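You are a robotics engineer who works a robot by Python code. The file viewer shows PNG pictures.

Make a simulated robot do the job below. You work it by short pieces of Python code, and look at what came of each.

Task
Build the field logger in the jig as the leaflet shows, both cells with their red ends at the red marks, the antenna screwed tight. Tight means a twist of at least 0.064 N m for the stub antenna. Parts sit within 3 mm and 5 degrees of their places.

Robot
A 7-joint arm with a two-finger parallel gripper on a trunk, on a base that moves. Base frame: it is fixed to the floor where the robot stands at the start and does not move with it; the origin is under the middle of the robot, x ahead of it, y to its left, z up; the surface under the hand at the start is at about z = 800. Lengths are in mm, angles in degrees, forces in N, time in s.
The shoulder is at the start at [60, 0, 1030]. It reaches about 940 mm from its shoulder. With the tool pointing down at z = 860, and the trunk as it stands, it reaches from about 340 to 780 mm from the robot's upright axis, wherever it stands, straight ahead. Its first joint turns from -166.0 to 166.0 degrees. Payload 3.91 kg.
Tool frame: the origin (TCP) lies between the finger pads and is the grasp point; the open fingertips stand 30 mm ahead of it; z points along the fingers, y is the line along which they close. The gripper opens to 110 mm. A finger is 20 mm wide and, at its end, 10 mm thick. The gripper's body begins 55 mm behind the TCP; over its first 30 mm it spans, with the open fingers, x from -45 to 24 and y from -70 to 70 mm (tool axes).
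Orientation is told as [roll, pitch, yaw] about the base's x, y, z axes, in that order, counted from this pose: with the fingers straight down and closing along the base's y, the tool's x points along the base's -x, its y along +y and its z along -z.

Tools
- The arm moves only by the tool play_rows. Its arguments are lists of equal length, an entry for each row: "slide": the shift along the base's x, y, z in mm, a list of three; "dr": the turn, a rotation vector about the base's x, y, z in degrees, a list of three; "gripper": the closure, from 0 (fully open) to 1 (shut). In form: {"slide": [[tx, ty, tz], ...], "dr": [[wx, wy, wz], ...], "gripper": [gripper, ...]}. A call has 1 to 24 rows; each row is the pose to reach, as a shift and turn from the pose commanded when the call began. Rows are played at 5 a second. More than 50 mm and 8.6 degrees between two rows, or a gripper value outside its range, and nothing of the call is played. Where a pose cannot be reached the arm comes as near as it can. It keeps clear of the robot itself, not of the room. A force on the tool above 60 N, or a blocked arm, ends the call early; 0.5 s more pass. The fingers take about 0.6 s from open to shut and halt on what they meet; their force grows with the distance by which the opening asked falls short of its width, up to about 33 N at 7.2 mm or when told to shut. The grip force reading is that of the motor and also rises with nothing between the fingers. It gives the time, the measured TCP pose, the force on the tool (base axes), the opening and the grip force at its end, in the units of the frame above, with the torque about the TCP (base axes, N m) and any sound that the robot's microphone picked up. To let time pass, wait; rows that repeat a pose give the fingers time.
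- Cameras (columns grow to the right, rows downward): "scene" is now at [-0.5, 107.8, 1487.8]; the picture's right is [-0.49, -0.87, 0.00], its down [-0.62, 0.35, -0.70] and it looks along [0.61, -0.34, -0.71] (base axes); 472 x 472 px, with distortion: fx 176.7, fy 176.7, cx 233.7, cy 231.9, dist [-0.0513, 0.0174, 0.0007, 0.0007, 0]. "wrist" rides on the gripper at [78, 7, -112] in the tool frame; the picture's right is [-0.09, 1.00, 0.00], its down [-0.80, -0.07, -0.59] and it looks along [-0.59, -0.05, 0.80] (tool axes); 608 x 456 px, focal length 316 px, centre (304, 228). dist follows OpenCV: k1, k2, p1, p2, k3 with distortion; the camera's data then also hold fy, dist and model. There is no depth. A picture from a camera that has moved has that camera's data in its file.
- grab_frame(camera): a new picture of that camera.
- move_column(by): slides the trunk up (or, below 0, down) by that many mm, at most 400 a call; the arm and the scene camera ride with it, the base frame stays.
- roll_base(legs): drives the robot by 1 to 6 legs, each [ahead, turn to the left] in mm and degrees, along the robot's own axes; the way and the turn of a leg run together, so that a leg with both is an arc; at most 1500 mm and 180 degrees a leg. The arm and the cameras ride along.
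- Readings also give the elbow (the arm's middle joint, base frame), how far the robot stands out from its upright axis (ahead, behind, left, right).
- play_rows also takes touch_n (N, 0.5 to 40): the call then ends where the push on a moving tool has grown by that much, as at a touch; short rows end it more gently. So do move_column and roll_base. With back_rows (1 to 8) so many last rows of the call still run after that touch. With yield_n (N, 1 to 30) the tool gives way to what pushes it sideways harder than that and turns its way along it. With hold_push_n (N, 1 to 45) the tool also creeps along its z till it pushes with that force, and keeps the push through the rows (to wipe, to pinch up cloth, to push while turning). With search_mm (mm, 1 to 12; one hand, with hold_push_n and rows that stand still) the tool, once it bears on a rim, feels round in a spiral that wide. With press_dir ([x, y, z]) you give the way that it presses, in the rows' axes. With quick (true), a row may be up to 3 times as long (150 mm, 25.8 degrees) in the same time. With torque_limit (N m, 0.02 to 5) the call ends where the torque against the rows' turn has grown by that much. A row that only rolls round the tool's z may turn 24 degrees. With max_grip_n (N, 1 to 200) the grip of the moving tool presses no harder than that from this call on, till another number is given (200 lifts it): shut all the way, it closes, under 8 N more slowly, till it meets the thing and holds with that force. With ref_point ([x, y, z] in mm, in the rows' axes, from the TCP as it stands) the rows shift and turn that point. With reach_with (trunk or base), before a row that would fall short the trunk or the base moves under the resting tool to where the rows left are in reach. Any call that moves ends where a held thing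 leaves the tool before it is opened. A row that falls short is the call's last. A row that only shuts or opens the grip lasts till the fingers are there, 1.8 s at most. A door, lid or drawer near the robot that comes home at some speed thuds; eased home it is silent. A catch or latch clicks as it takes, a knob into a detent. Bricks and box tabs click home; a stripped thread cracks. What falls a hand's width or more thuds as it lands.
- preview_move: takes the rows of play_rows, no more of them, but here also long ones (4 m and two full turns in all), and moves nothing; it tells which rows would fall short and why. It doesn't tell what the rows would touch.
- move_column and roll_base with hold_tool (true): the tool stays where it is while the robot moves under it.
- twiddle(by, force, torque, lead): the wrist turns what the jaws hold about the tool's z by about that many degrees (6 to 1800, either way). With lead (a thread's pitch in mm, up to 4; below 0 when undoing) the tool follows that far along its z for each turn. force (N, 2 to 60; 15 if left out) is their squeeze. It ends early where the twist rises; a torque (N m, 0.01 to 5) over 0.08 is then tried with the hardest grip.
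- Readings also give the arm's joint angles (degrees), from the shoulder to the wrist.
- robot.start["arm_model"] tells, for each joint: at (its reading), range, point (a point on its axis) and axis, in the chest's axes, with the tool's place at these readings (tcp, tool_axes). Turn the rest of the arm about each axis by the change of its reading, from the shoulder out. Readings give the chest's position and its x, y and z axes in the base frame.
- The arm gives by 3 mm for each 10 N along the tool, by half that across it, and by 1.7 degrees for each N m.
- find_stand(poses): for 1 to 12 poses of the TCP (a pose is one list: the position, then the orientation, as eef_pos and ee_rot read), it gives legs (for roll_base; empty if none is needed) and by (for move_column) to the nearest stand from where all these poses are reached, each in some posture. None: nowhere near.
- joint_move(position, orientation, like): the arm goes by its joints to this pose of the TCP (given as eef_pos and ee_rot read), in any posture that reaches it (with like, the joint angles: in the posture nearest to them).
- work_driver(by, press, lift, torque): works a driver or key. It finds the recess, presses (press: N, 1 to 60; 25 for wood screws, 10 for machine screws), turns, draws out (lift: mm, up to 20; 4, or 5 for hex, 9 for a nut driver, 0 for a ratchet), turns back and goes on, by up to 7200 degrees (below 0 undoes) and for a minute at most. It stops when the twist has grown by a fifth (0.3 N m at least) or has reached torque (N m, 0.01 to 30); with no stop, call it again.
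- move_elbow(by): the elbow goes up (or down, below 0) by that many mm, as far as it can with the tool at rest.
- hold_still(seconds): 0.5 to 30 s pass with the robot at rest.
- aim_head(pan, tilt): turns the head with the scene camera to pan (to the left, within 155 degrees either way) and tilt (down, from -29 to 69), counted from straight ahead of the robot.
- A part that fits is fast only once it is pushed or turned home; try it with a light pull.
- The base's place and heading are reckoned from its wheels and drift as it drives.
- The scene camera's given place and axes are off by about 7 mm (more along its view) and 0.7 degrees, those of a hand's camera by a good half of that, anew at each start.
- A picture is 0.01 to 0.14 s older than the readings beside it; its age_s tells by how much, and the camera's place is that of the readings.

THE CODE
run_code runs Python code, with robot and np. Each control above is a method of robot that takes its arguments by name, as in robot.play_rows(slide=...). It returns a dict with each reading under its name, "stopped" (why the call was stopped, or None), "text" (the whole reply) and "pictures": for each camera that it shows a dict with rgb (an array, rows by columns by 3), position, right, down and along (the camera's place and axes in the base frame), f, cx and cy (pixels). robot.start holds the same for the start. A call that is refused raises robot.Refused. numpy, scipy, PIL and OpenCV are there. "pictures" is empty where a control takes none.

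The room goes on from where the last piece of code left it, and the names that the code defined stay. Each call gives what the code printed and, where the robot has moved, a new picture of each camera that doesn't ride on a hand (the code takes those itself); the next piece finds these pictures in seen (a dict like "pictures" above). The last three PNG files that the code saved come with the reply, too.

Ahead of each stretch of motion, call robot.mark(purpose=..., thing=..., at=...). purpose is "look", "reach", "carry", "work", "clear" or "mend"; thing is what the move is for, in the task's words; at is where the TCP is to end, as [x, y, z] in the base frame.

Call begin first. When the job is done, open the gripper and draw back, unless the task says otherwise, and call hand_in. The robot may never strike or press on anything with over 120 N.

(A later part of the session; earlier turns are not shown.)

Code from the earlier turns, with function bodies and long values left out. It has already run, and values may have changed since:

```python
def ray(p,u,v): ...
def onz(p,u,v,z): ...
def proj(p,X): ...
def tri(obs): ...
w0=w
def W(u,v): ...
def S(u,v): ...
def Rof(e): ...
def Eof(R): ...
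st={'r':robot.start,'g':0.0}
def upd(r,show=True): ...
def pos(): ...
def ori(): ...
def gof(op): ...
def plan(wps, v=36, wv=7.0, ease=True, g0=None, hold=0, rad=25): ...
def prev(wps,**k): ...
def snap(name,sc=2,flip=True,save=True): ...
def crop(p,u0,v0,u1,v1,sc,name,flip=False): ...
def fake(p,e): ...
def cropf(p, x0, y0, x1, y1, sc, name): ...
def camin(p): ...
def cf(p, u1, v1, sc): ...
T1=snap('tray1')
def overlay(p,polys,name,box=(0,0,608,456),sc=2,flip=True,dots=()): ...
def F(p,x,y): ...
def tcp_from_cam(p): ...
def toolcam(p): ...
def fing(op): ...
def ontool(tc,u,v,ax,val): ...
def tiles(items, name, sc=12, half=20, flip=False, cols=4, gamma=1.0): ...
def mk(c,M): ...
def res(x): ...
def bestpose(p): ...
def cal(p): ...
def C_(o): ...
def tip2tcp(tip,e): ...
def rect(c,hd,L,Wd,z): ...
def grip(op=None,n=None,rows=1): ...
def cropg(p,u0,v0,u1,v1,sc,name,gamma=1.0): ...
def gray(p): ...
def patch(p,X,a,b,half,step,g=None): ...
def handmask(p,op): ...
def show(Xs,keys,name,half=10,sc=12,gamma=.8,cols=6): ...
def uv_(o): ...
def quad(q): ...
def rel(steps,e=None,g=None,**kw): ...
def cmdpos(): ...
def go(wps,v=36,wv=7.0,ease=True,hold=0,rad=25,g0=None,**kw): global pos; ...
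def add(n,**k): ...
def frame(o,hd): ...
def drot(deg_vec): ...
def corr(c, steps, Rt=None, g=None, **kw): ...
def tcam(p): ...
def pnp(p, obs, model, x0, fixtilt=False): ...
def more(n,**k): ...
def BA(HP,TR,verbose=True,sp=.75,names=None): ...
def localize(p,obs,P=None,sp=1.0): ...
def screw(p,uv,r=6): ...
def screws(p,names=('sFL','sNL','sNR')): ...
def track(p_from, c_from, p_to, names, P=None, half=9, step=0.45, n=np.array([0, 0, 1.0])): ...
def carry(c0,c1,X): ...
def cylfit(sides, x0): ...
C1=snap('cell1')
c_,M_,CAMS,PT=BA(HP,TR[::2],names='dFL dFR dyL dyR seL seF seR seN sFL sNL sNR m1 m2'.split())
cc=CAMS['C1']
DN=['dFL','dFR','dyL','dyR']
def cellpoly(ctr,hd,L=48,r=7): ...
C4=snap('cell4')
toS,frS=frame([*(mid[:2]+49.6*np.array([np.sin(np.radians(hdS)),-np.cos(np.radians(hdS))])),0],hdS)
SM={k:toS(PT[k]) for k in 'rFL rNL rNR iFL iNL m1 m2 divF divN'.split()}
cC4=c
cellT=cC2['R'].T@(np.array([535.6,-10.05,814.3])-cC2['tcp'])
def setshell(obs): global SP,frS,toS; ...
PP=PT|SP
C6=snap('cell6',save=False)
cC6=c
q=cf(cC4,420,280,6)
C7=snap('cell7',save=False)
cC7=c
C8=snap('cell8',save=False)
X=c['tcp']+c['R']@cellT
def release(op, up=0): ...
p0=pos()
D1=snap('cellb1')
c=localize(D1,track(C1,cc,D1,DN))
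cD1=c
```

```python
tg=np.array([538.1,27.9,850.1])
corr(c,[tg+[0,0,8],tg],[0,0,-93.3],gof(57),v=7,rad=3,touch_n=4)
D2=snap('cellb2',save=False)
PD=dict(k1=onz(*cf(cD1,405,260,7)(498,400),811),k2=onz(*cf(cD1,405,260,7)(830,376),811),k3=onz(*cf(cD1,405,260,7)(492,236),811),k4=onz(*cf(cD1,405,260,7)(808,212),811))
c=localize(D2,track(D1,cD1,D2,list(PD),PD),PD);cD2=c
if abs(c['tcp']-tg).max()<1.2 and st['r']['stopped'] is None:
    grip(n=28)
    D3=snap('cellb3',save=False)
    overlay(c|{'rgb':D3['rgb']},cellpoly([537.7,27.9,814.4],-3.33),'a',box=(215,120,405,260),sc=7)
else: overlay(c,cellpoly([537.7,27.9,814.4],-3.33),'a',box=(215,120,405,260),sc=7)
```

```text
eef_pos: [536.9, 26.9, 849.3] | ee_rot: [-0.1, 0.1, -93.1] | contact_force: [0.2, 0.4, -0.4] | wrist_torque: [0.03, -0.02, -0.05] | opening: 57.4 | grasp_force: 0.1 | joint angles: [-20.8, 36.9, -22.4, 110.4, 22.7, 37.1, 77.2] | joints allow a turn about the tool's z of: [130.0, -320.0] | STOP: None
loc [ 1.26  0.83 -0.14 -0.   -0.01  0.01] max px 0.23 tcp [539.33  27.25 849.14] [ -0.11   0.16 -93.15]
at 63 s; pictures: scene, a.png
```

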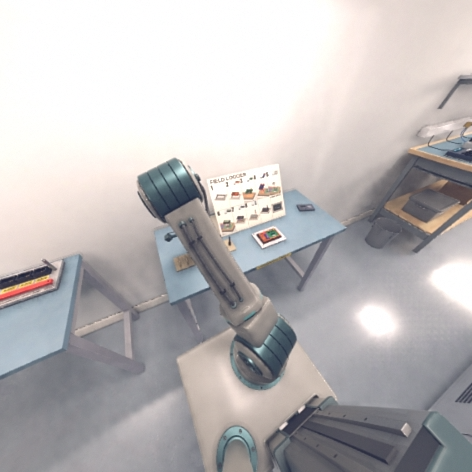

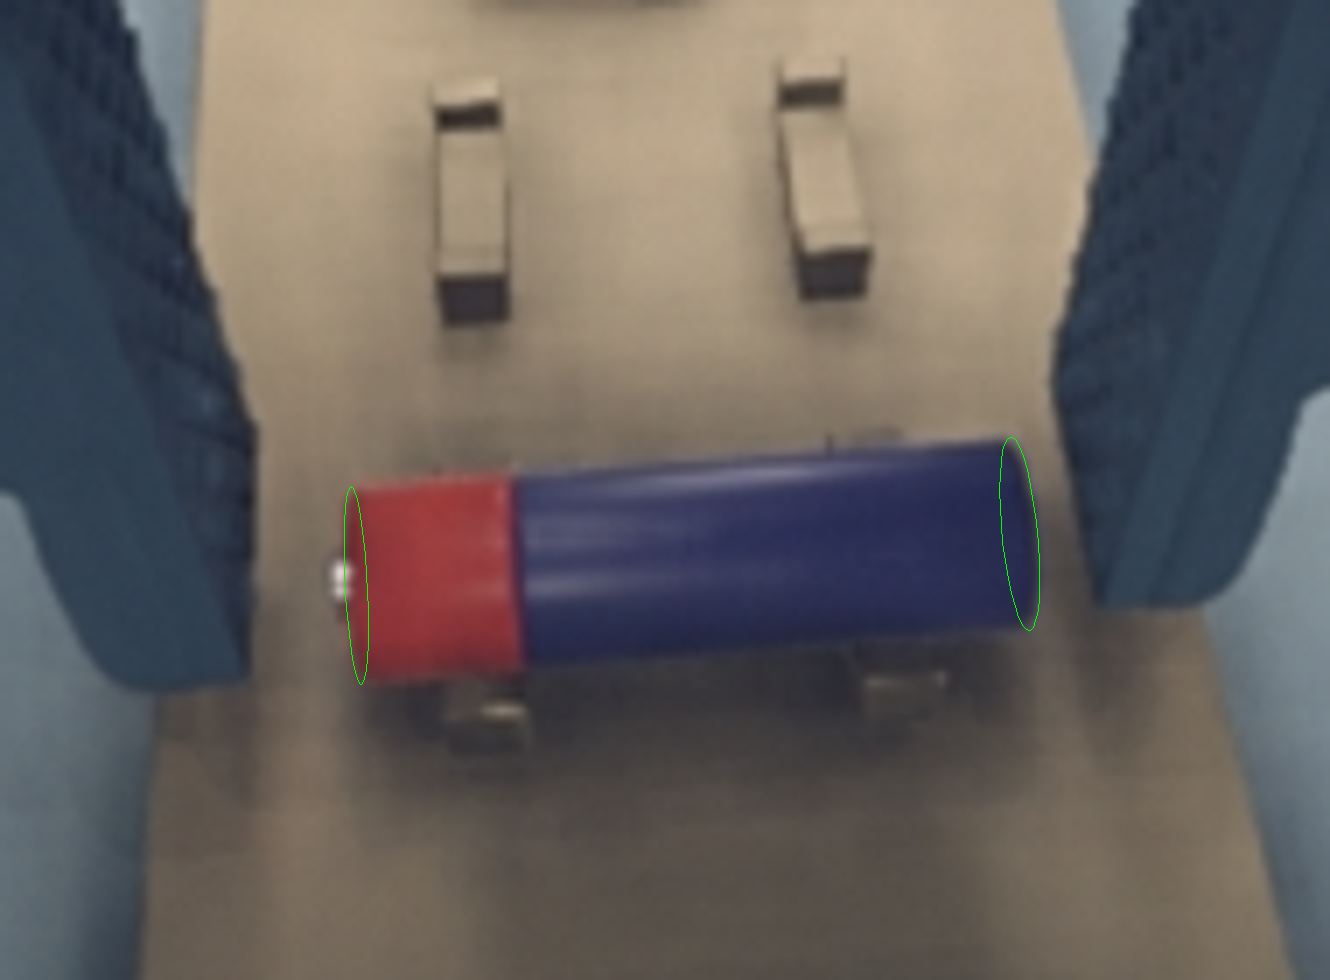

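```python
r=robot.play_rows(slide=[[-.6,.3,1.4]]*3,dr=[[0,0,0]]*3,gripper=[gof(55),gof(54),gof(53)]);st['g']=gof(53);upd(r)
grip(n=28)
D3=snap('cellb3',save=False)
c=localize(D3,track(D2,cD2,D3,list(PD),PD),PD);cD3=c
overlay(c,cellpoly([537.7,27.9,814.4],-3.33),'a',box=(215,120,405,260),sc=7)
```

```text
eef_pos: [535.8, 26.4, 851.6] | ee_rot: [-0.1, 0.1, -93.7] | contact_force: [-0.4, -0.8, -0.4] | mean force: [-0.16, 0.15, -0.32] | wrist_torque: [-0.05, 0.0, 0.02] | opening: 52.6 | grasp_force: 0.1 | joint angles: [-21.0, 36.7, -22.7, 110.6, 22.7, 37.2, 77.7] | joints allow a turn about the tool's z of: [130.0, -320.0] | STOP: None
eef_pos: [535.8, 26.4, 851.6] | ee_rot: [-0.1, 0.1, -93.7] | contact_force: [0.0, -0.1, 1.4] | mean force: [0.04, 0.01, 0.02] | wrist_torque: [0.04, 0.04, -0.01] | opening: 48.1 | grasp_force: 25.7 | joint angles: [-21.0, 36.7, -22.7, 110.6, 22.7, 37.2, 77.7] | joints allow a turn about the tool's z of: [130.0, -320.0] | STOP: None
loc [ 0.98  1.1  -0.77  0.02 -0.    0.01] max px 0.21 tcp [538.2   26.63 850.64] [ -0.1    0.11 -93.69]
at 65 s; pictures: scene, a.png
```

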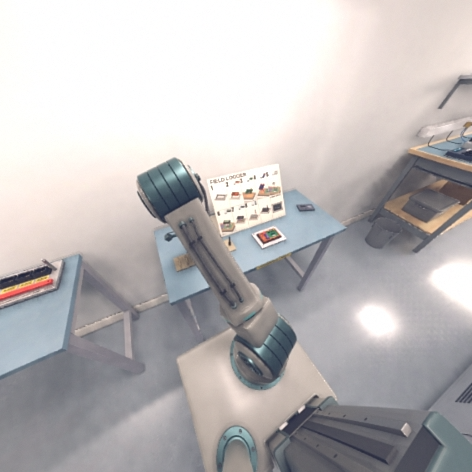

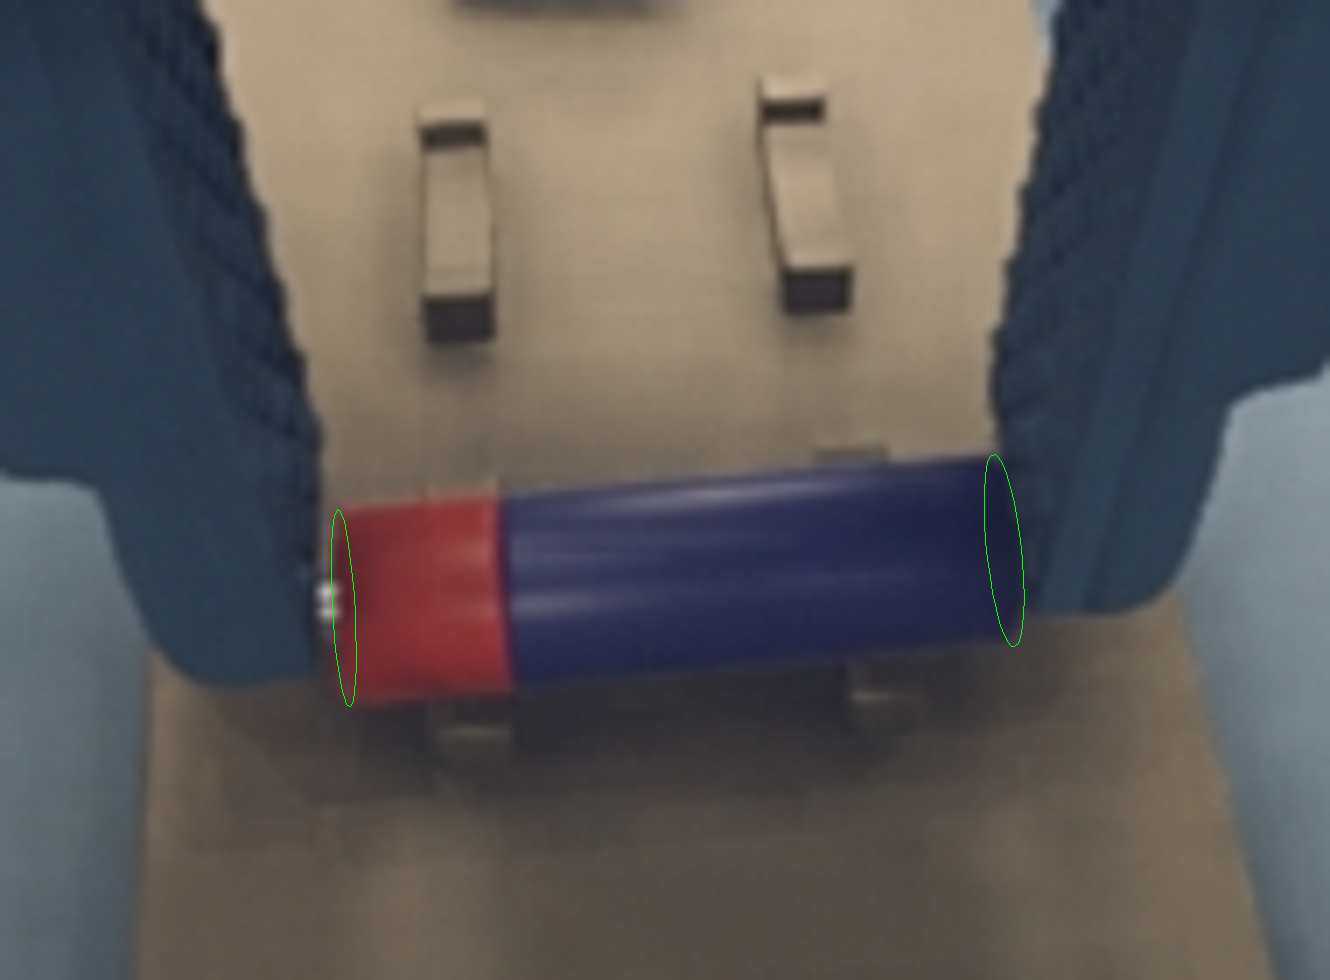

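```python
cellT=cD3['R'].T@(np.array([537.75,27.9,814.4])-cD3['tcp']);print(cellT)
e=[0,0,-93.8];tg=frS([-.6,38.2,836])-Rof(e)@cellT;print(tg)
robot.mark(purpose='carry',thing='second cell into the outer slot, red end at the red mark',at=(tg-[0,0,14]).tolist())
p0=pos()
go([(p0+[0,0,35],None),([520,-90,912],None),([484,-275,905],None),(tg+[-1,0,0],e)],rad=25)
D4=snap('cellb4')
o=track(C4,cC4,D4,['sFL','sNL','sNR','cFL','cNL'],PP)
c=localize(D4,o,PP);cD4=c
X=c['tcp']+c['R']@cellT;print('cell',X,toS(X))
cropg(D4,200,60,420,280,6,'a',.7)
```

```text
[ 1.17 -0.47 36.25]
[ 476.84 -323.08  872.25]
eef_pos: [476.6, -322.1, 869.8] | ee_rot: [0.1, -0.4, -93.7] | contact_force: [0.7, -0.8, -0.2] | wrist_torque: [-0.03, 0.02, -0.01] | opening: 48.1 | grasp_force: 26.6 | joint angles: [19.3, 40.2, -25.1, 99.9, 22.6, 44.6, 38.2] | joints allow a turn about the tool's z of: [160.0, -270.0] | STOP: None
lost sNR 0.41237494
loc [ 1.1   1.3   0.48  0.02 -0.01  0.02] max px 0.23 tcp [ 478.41 -322.11  870.33] [  0.07  -0.32 -93.69]
cell [ 478.04 -321.12  834.08] [  0.94  39.06 834.08]
at 68 s; pictures: scene, cellb4.png, a.png
```

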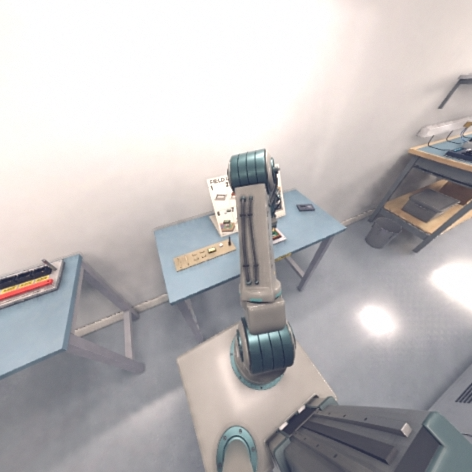

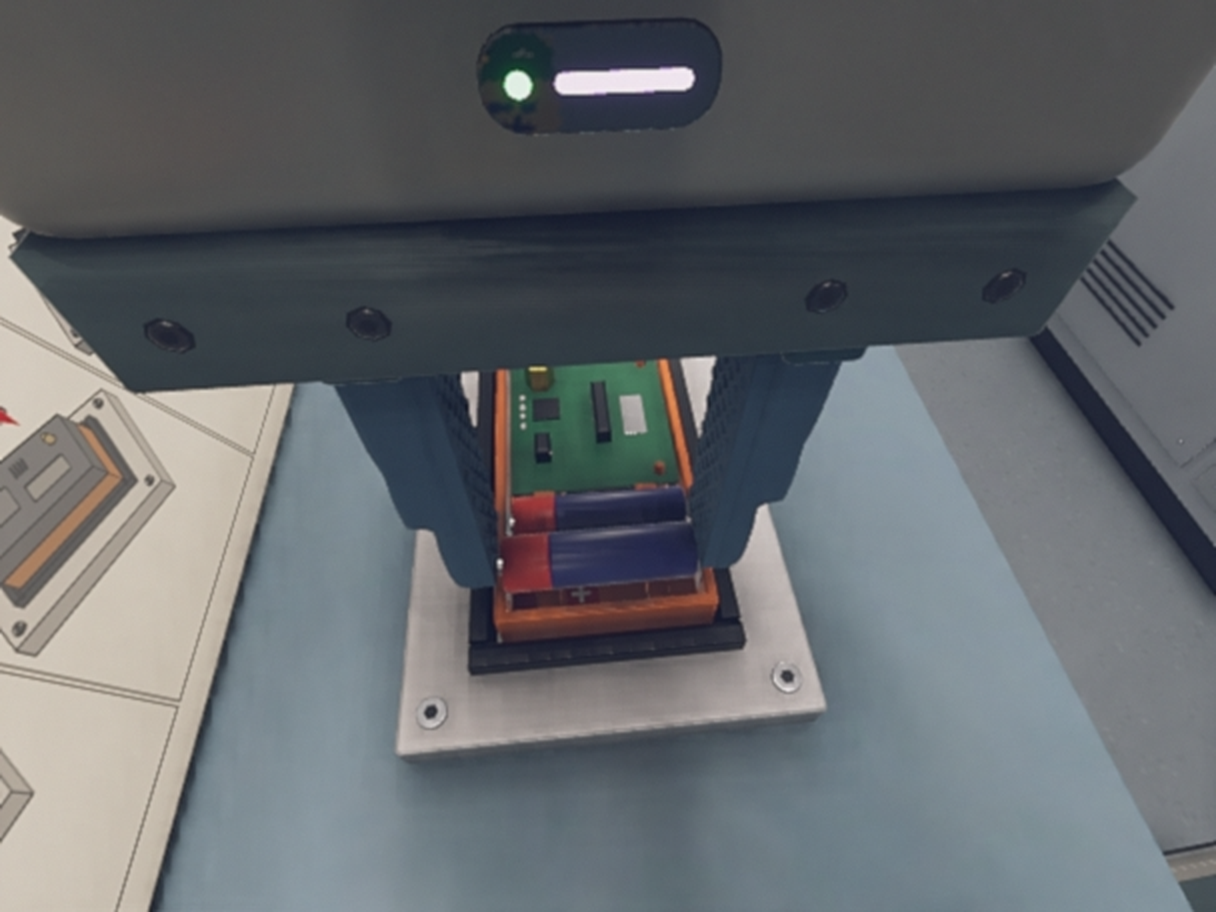

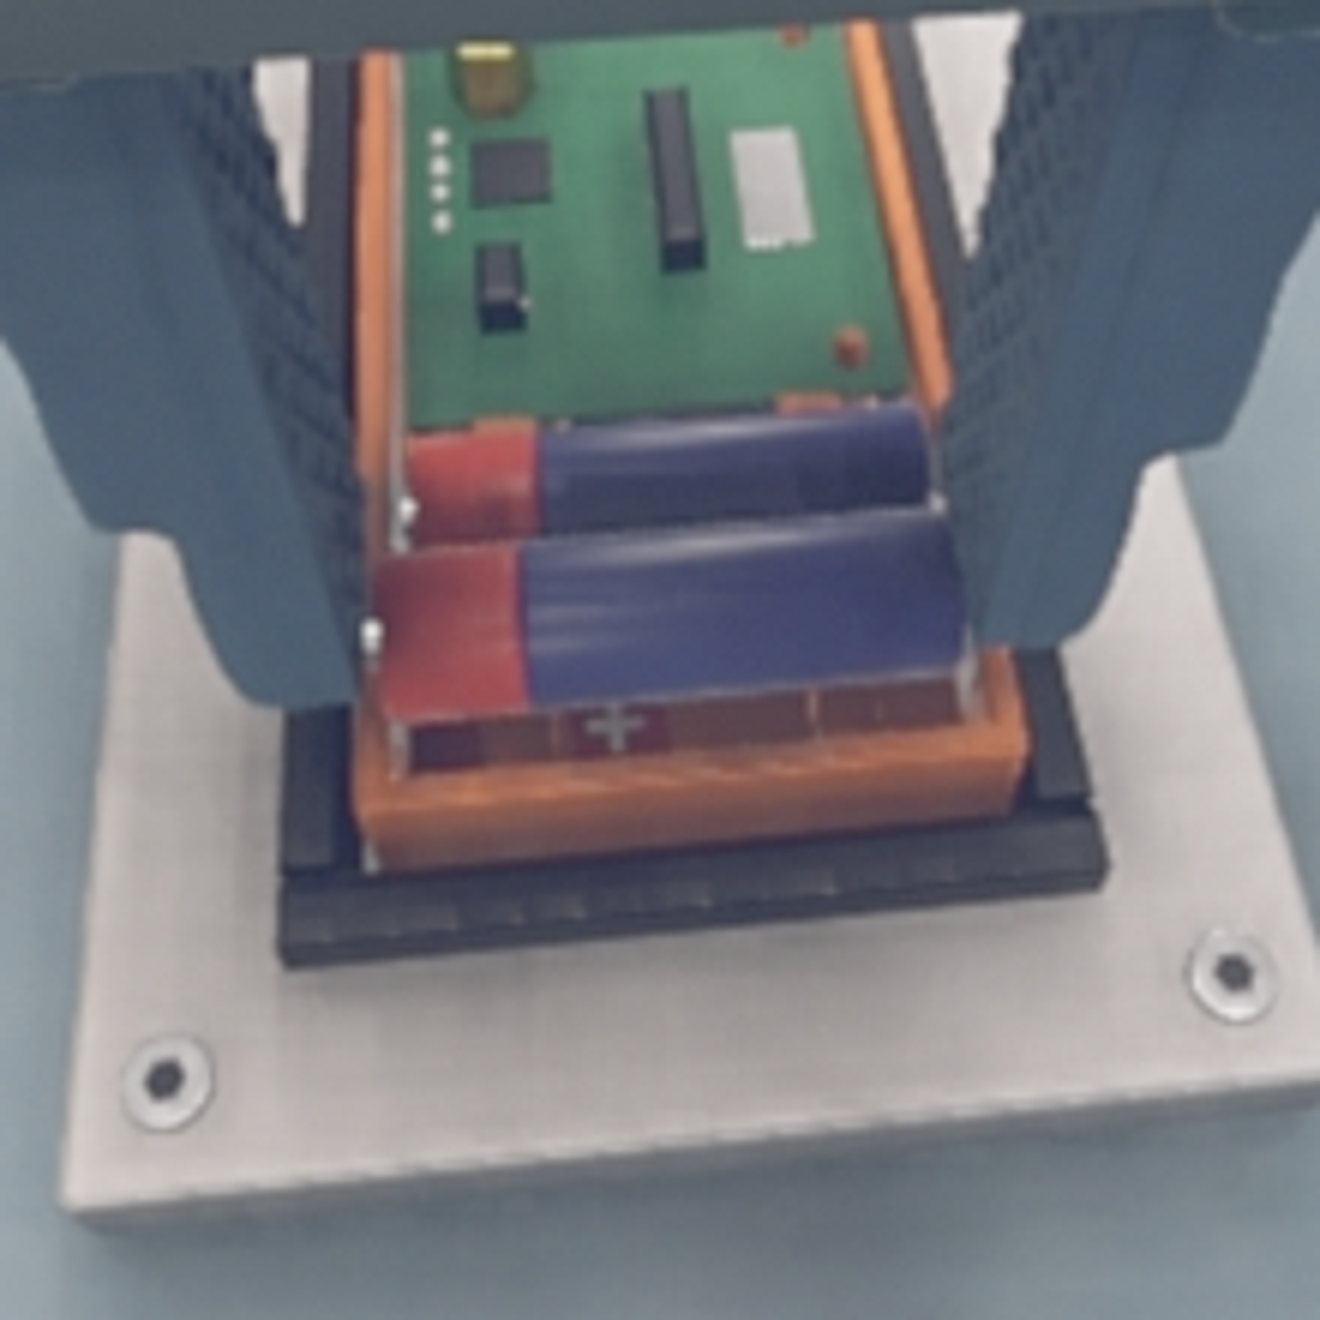

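```python
q=cf(c,420,280,6)
obsS=dict(rFL=q(353,822),rNL=q(1029,750),iFL=q(392,779),iNL=q(987,722),m1=q(616,727))
for k,v in obsS.items(): print(k,toS(onz(*v,SM[k][2]))-SM[k])
sh=setshell(obsS);PP=PT|SP
d=frS([-.6,38.2,828])-X;print(d)
rel([[d[0],d[1],-2.5],d],v=1.8,rad=.5,ease=False,touch_n=5)
D5=snap('cellb5',save=False)
c=localize(D5,track(D4,cD4,D5,['sFL','sNL','cFL','cNL'],PP),PP);cD5=c
X=c['tcp']+c['R']@cellT;print('cell',X,toS(X))
cropg(D5,200,90,420,280,6,'a',.7)
```

```text
rFL [-0.06  0.94  0.  ]
rNL [-0.41 -0.13  0.  ]
iFL [-0.15  0.39  0.  ]
iNL [-0.13  0.05  0.  ]
m1 [-0.29  0.64  0.  ]
shell [ 474.93 -359.72   -3.  ]
[-1.71 -0.41 -6.08]
eef_pos: [475.1, -322.9, 863.7] | ee_rot: [0.0, -0.4, -93.6] | contact_force: [2.0, 0.2, 1.5] | wrist_torque: [0.01, -0.02, 0.0] | opening: 48.1 | grasp_force: 26.4 | joint angles: [19.6, 40.6, -24.8, 100.3, 22.8, 43.8, 37.9] | joints allow a turn about the tool's z of: [160.0, -270.0] | STOP: None
loc [ 0.39  1.79  0.25  0.02 -0.    0.01] max px 0.09 tcp [ 476.79 -322.04  865.21] [  0.05  -0.4  -93.67]
cell [ 476.42 -321.1   828.96] [ -0.53  38.64 828.96]
at 69 s; pictures: scene, a.png
```

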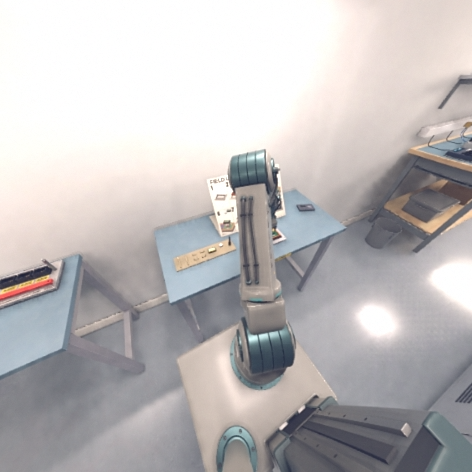

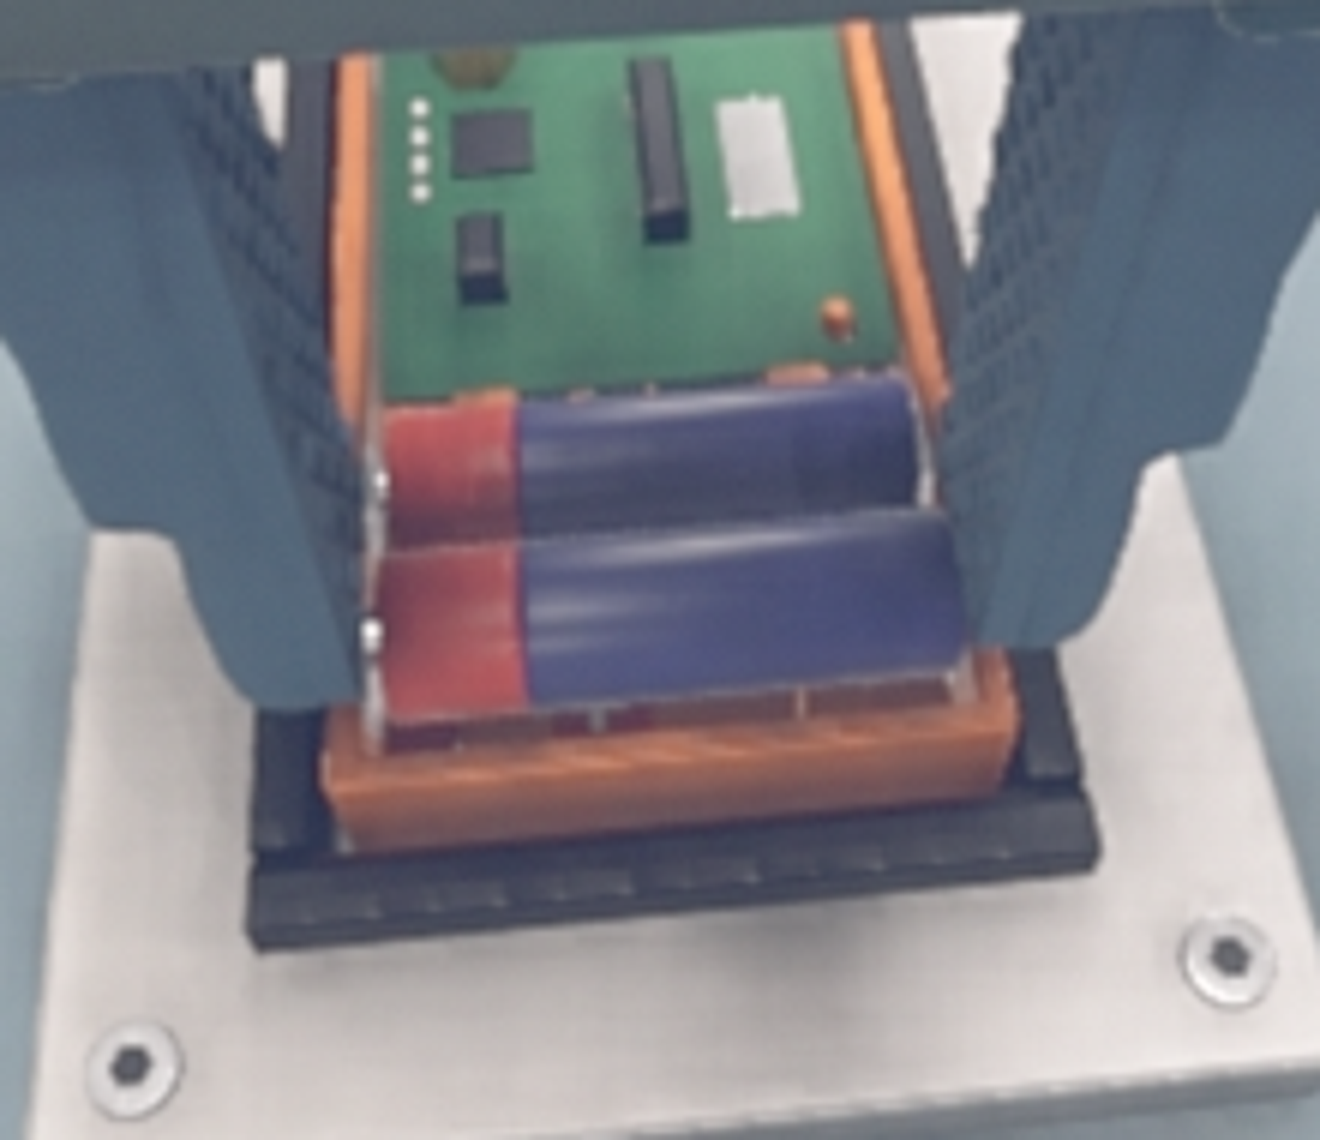

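```python
robot.mark(purpose='work',thing='press the second cell home',at=[477,-322,858])
rel([[.5,-.2,-1.2],[.5,-.2,-5.5]],v=1.5,rad=.3,ease=False,touch_n=10)
D6=snap('cellb6',save=False)
c=localize(D6,track(D5,cD5,D6,['sFL','sNL','cFL','cNL'],PP),PP);cD6=c
X=c['tcp']+c['R']@cellT;print('cell',X,toS(X))
if st['r']['stopped'] is None and X[2]<826 and np.abs(st['r']['wrist_torque']).max()<.12:
    rel([[0,0,-9]],v=1.5,ease=False,hold=1,touch_n=20)
    D7=snap('cellb7',save=False)
    c=localize(D7,track(D6,cD6,D7,['sFL','sNL','cFL','cNL'],PP),PP);cD7=c
    X=c['tcp']+c['R']@cellT;print('cell',X,toS(X))
cropg(c,200,90,420,280,6,'a',.7)
```

```text
eef_pos: [476.5, -322.1, 862.4] | ee_rot: [0.2, -0.4, -93.7] | contact_force: [-0.1, -0.8, 6.3] | wrist_torque: [0.01, -0.05, -0.03] | opening: 48.1 | grasp_force: 26.4 | joint angles: [19.7, 40.8, -24.7, 100.3, 23.0, 43.6, 37.8] | joints allow a turn about the tool's z of: [160.0, -270.0] | STOP: None
loc [-0.47  0.6   0.61  0.01  0.01  0.01] max px 0.08 tcp [ 476.69 -322.11  863.4 ] [  0.16  -0.4  -93.66]
cell [ 476.38 -321.18  827.15] [ -0.57  38.56 827.15]
at 70 s; pictures: scene, a.png
```

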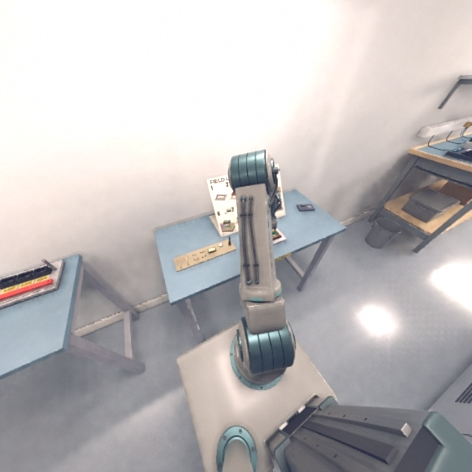

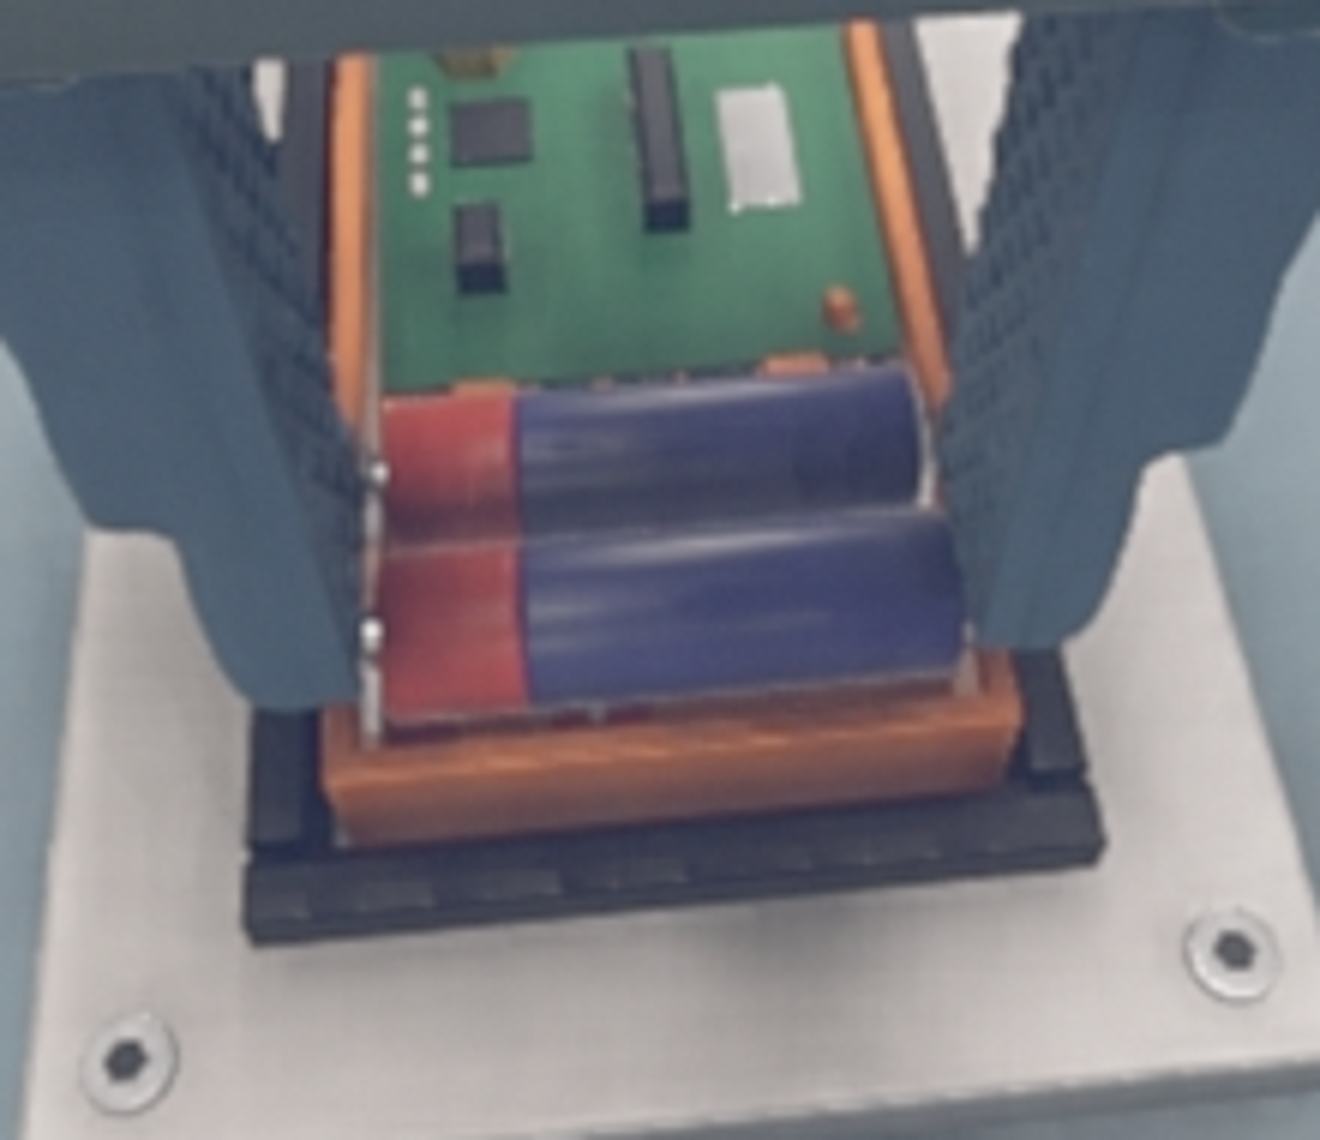

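```python
rel([[0,0,-10]],v=1.5,ease=False,hold=1,touch_n=18)
D7=snap('cellb7',save=False)
c=localize(D7,track(D6,cD6,D7,['sFL','sNL','cFL','cNL'],PP),PP);cD7=c
X=c['tcp']+c['R']@cellT;print('cell',X,toS(X))
cropg(c,200,90,420,280,6,'a',.7)
```

```text
eef_pos: [476.2, -323.8, 858.5] | ee_rot: [0.4, -0.6, -93.6] | contact_force: [1.5, 1.2, 19.2] | wrist_torque: [0.07, 0.01, 0.03] | opening: 48.1 | grasp_force: 26.6 | joint angles: [20.0, 41.4, -24.3, 100.5, 23.4, 42.6, 37.4] | joints allow a turn about the tool's z of: [160.0, -270.0] | heard: snap | STOP: None
loc [-0.74  1.57  0.17  0.02  0.01  0.03] max px 0.13 tcp [ 476.56 -322.04  857.81] [  0.38  -0.53 -93.59]
cell [ 476.39 -321.2   821.55] [ -0.56  38.54 821.55]
at 72 s; pictures: scene, a.png
```

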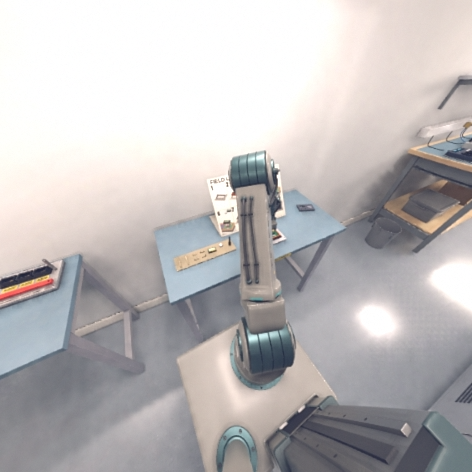

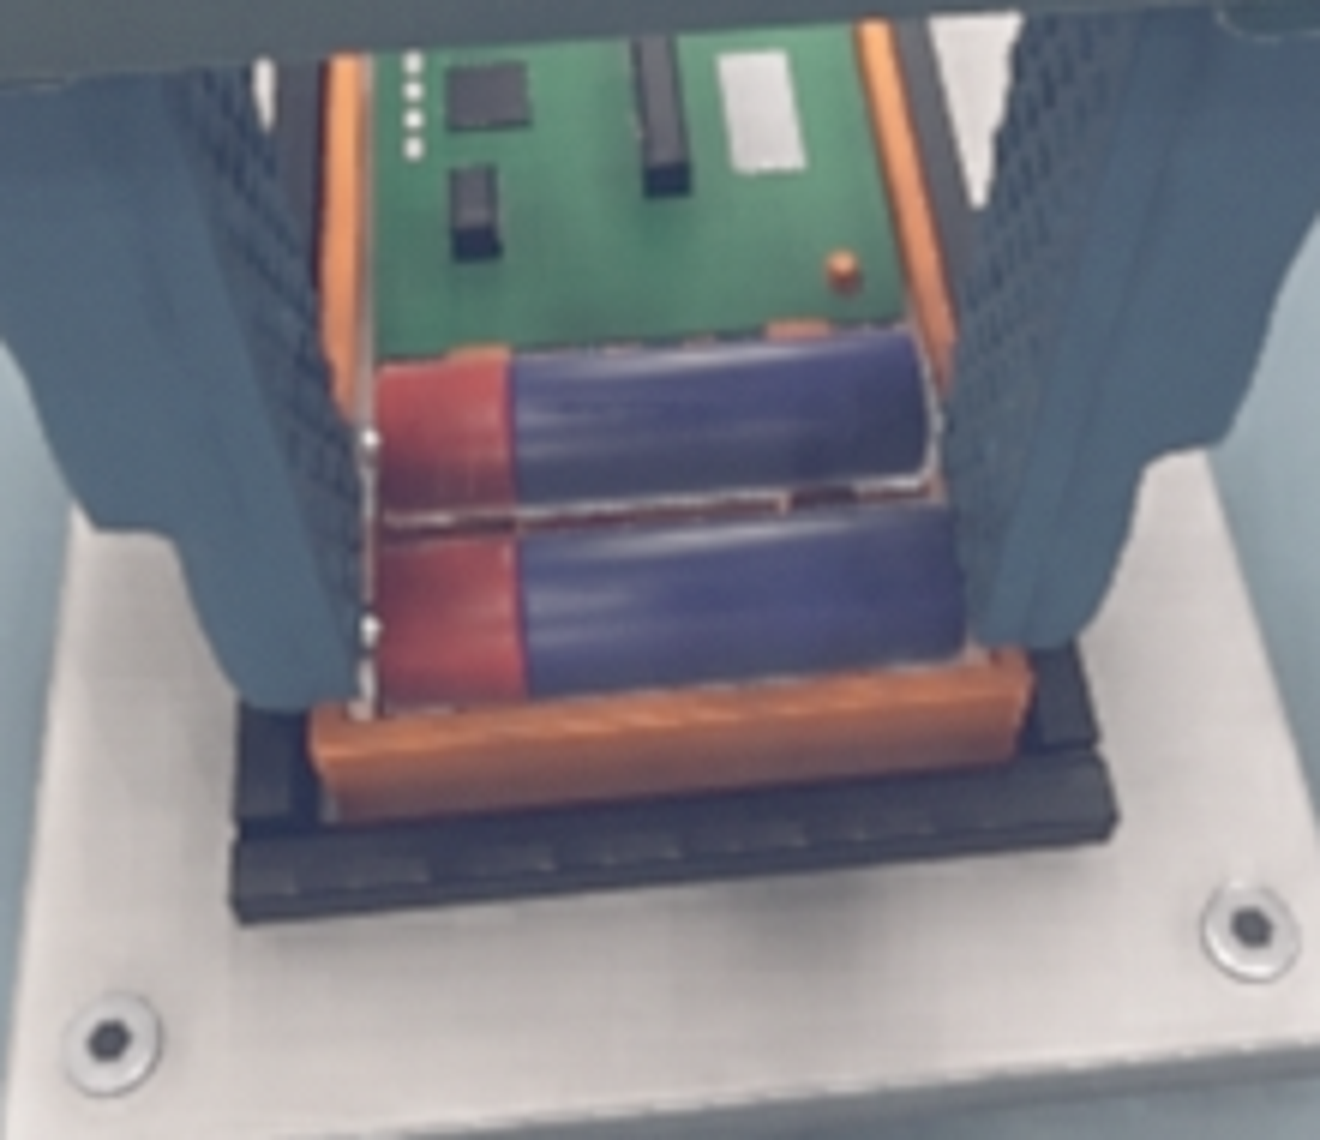

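```python
cropg(w0,300,155,370,200,16,'a',.7)
cropg(T1,125,100,250,165,11,'b',.6)
```

```text
at 72 s; pictures: a.png, b.png
```

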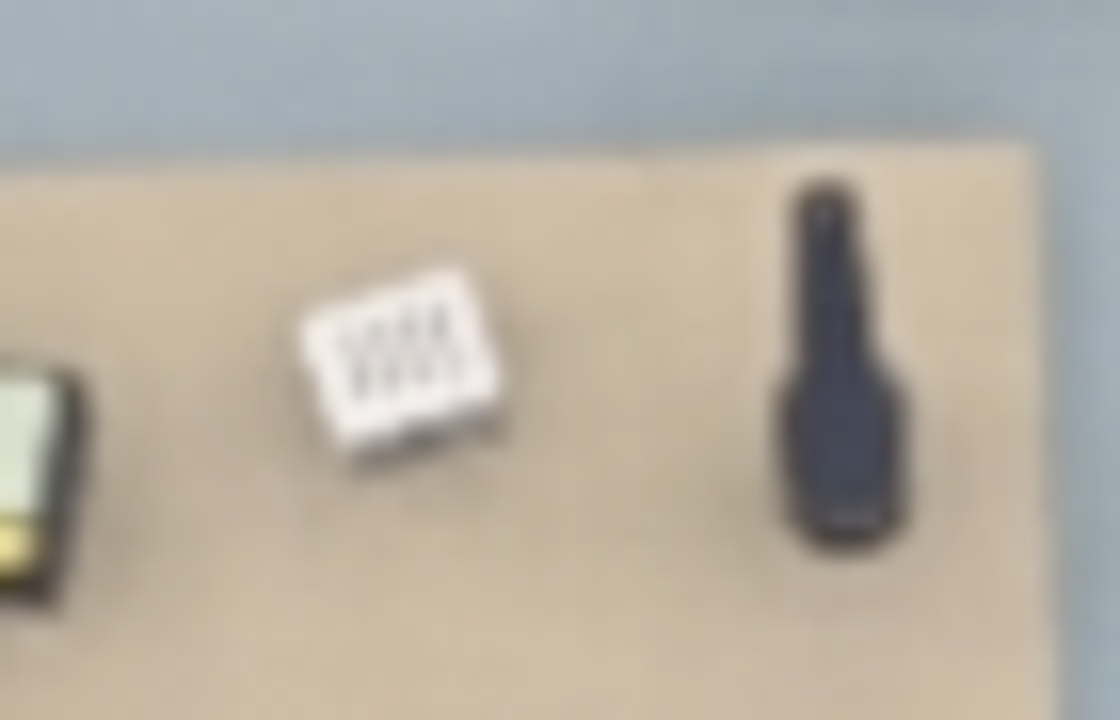

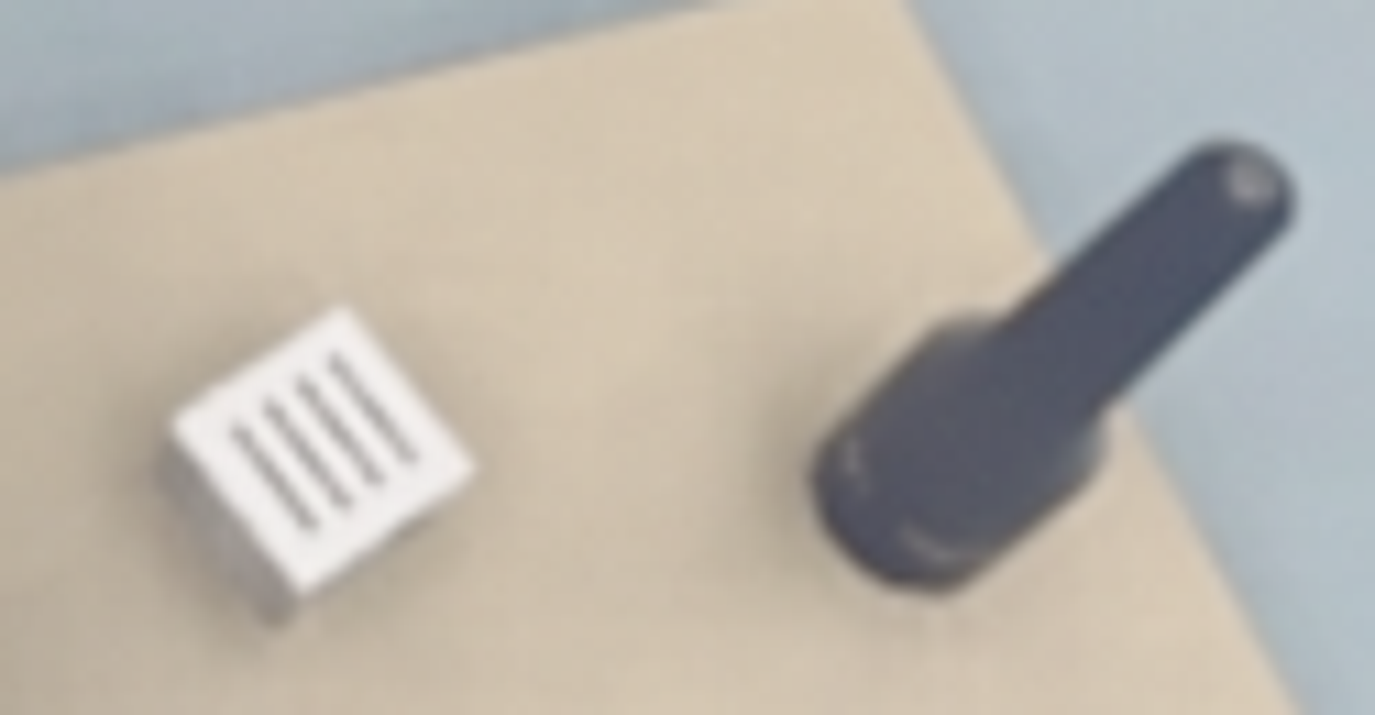

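```python
a=cf(CAMS['w0'],370,200,16);b=cf(CAMS['T1'],250,165,11)
tip,e=tri([a(826,212),b(1232,200)]);print(tip,e,tri([a(845,500),b(915,490)]))
sc0=np.mean([PT[k] for k in('seL','seF','seR','seN')],0);print(sc0,quad([PT[k] for k in('seL','seF','seR','seN')]))
assert tip[2]<870
robot.mark(purpose='clear',thing='second cell',at=[477,-322,900])
release(55,9)
robot.mark(purpose='reach',thing='white sensor',at=[541.3,-110.5,841])
p0=pos();zt=tip[2]+33+18
go([(p0+[0,0,35],None,gof(55)),([505,-240,zt+5],[0,0,-87],gof(45)),([540,-112,zt+3],[0,0,-76],gof(32)),([541.3,-110,868],[0,0,-74.6],gof(30))],v=30,rad=16)
E1=snap('sens1');cropg(E1,220,100,400,280,7,'a',.8)
```

```text
[ 527.15 -152.49  860.71] [array([ 0. , -0.1]), array([-0. ,  0.1])] (array([ 527.01, -152.78,  805.09]), [array([-0.2,  0.4]), array([ 0.1, -1. ])])
[ 541.32 -110.53  814.31] (array([ 541.32, -110.53,  814.31]), array([13.92, 16.33, 14.26, 16.38]), array([16.03, 15.69, 16.2 , 14.46]))
eef_pos: [475.5, -322.8, 858.0] | ee_rot: [0.0, -0.3, -93.5] | contact_force: [-0.2, 0.1, -0.2] | mean force: [0.0, 0.04, 0.01] | wrist_torque: [-0.01, 0.0, 0.01] | opening: 55.2 | grasp_force: 0.3 | joint angles: [19.9, 41.2, -24.5, 100.3, 23.1, 43.3, 37.5] | joints allow a turn about the tool's z of: [160.0, -270.0] | STOP: None
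eef_pos: [539.6, -110.8, 869.6] | ee_rot: [-0.1, 0.2, -74.7] | contact_force: [0.0, 0.4, 0.5] | wrist_torque: [0.01, 0.01, 0.01] | opening: 31.0 | grasp_force: 0.1 | joint angles: [-2.1, 35.7, -19.5, 106.9, 17.7, 40.5, 47.0] | joints allow a turn about the tool's z of: [160.0, -280.0] | STOP: None
at 76 s; pictures: scene, sens1.png, a.png
```

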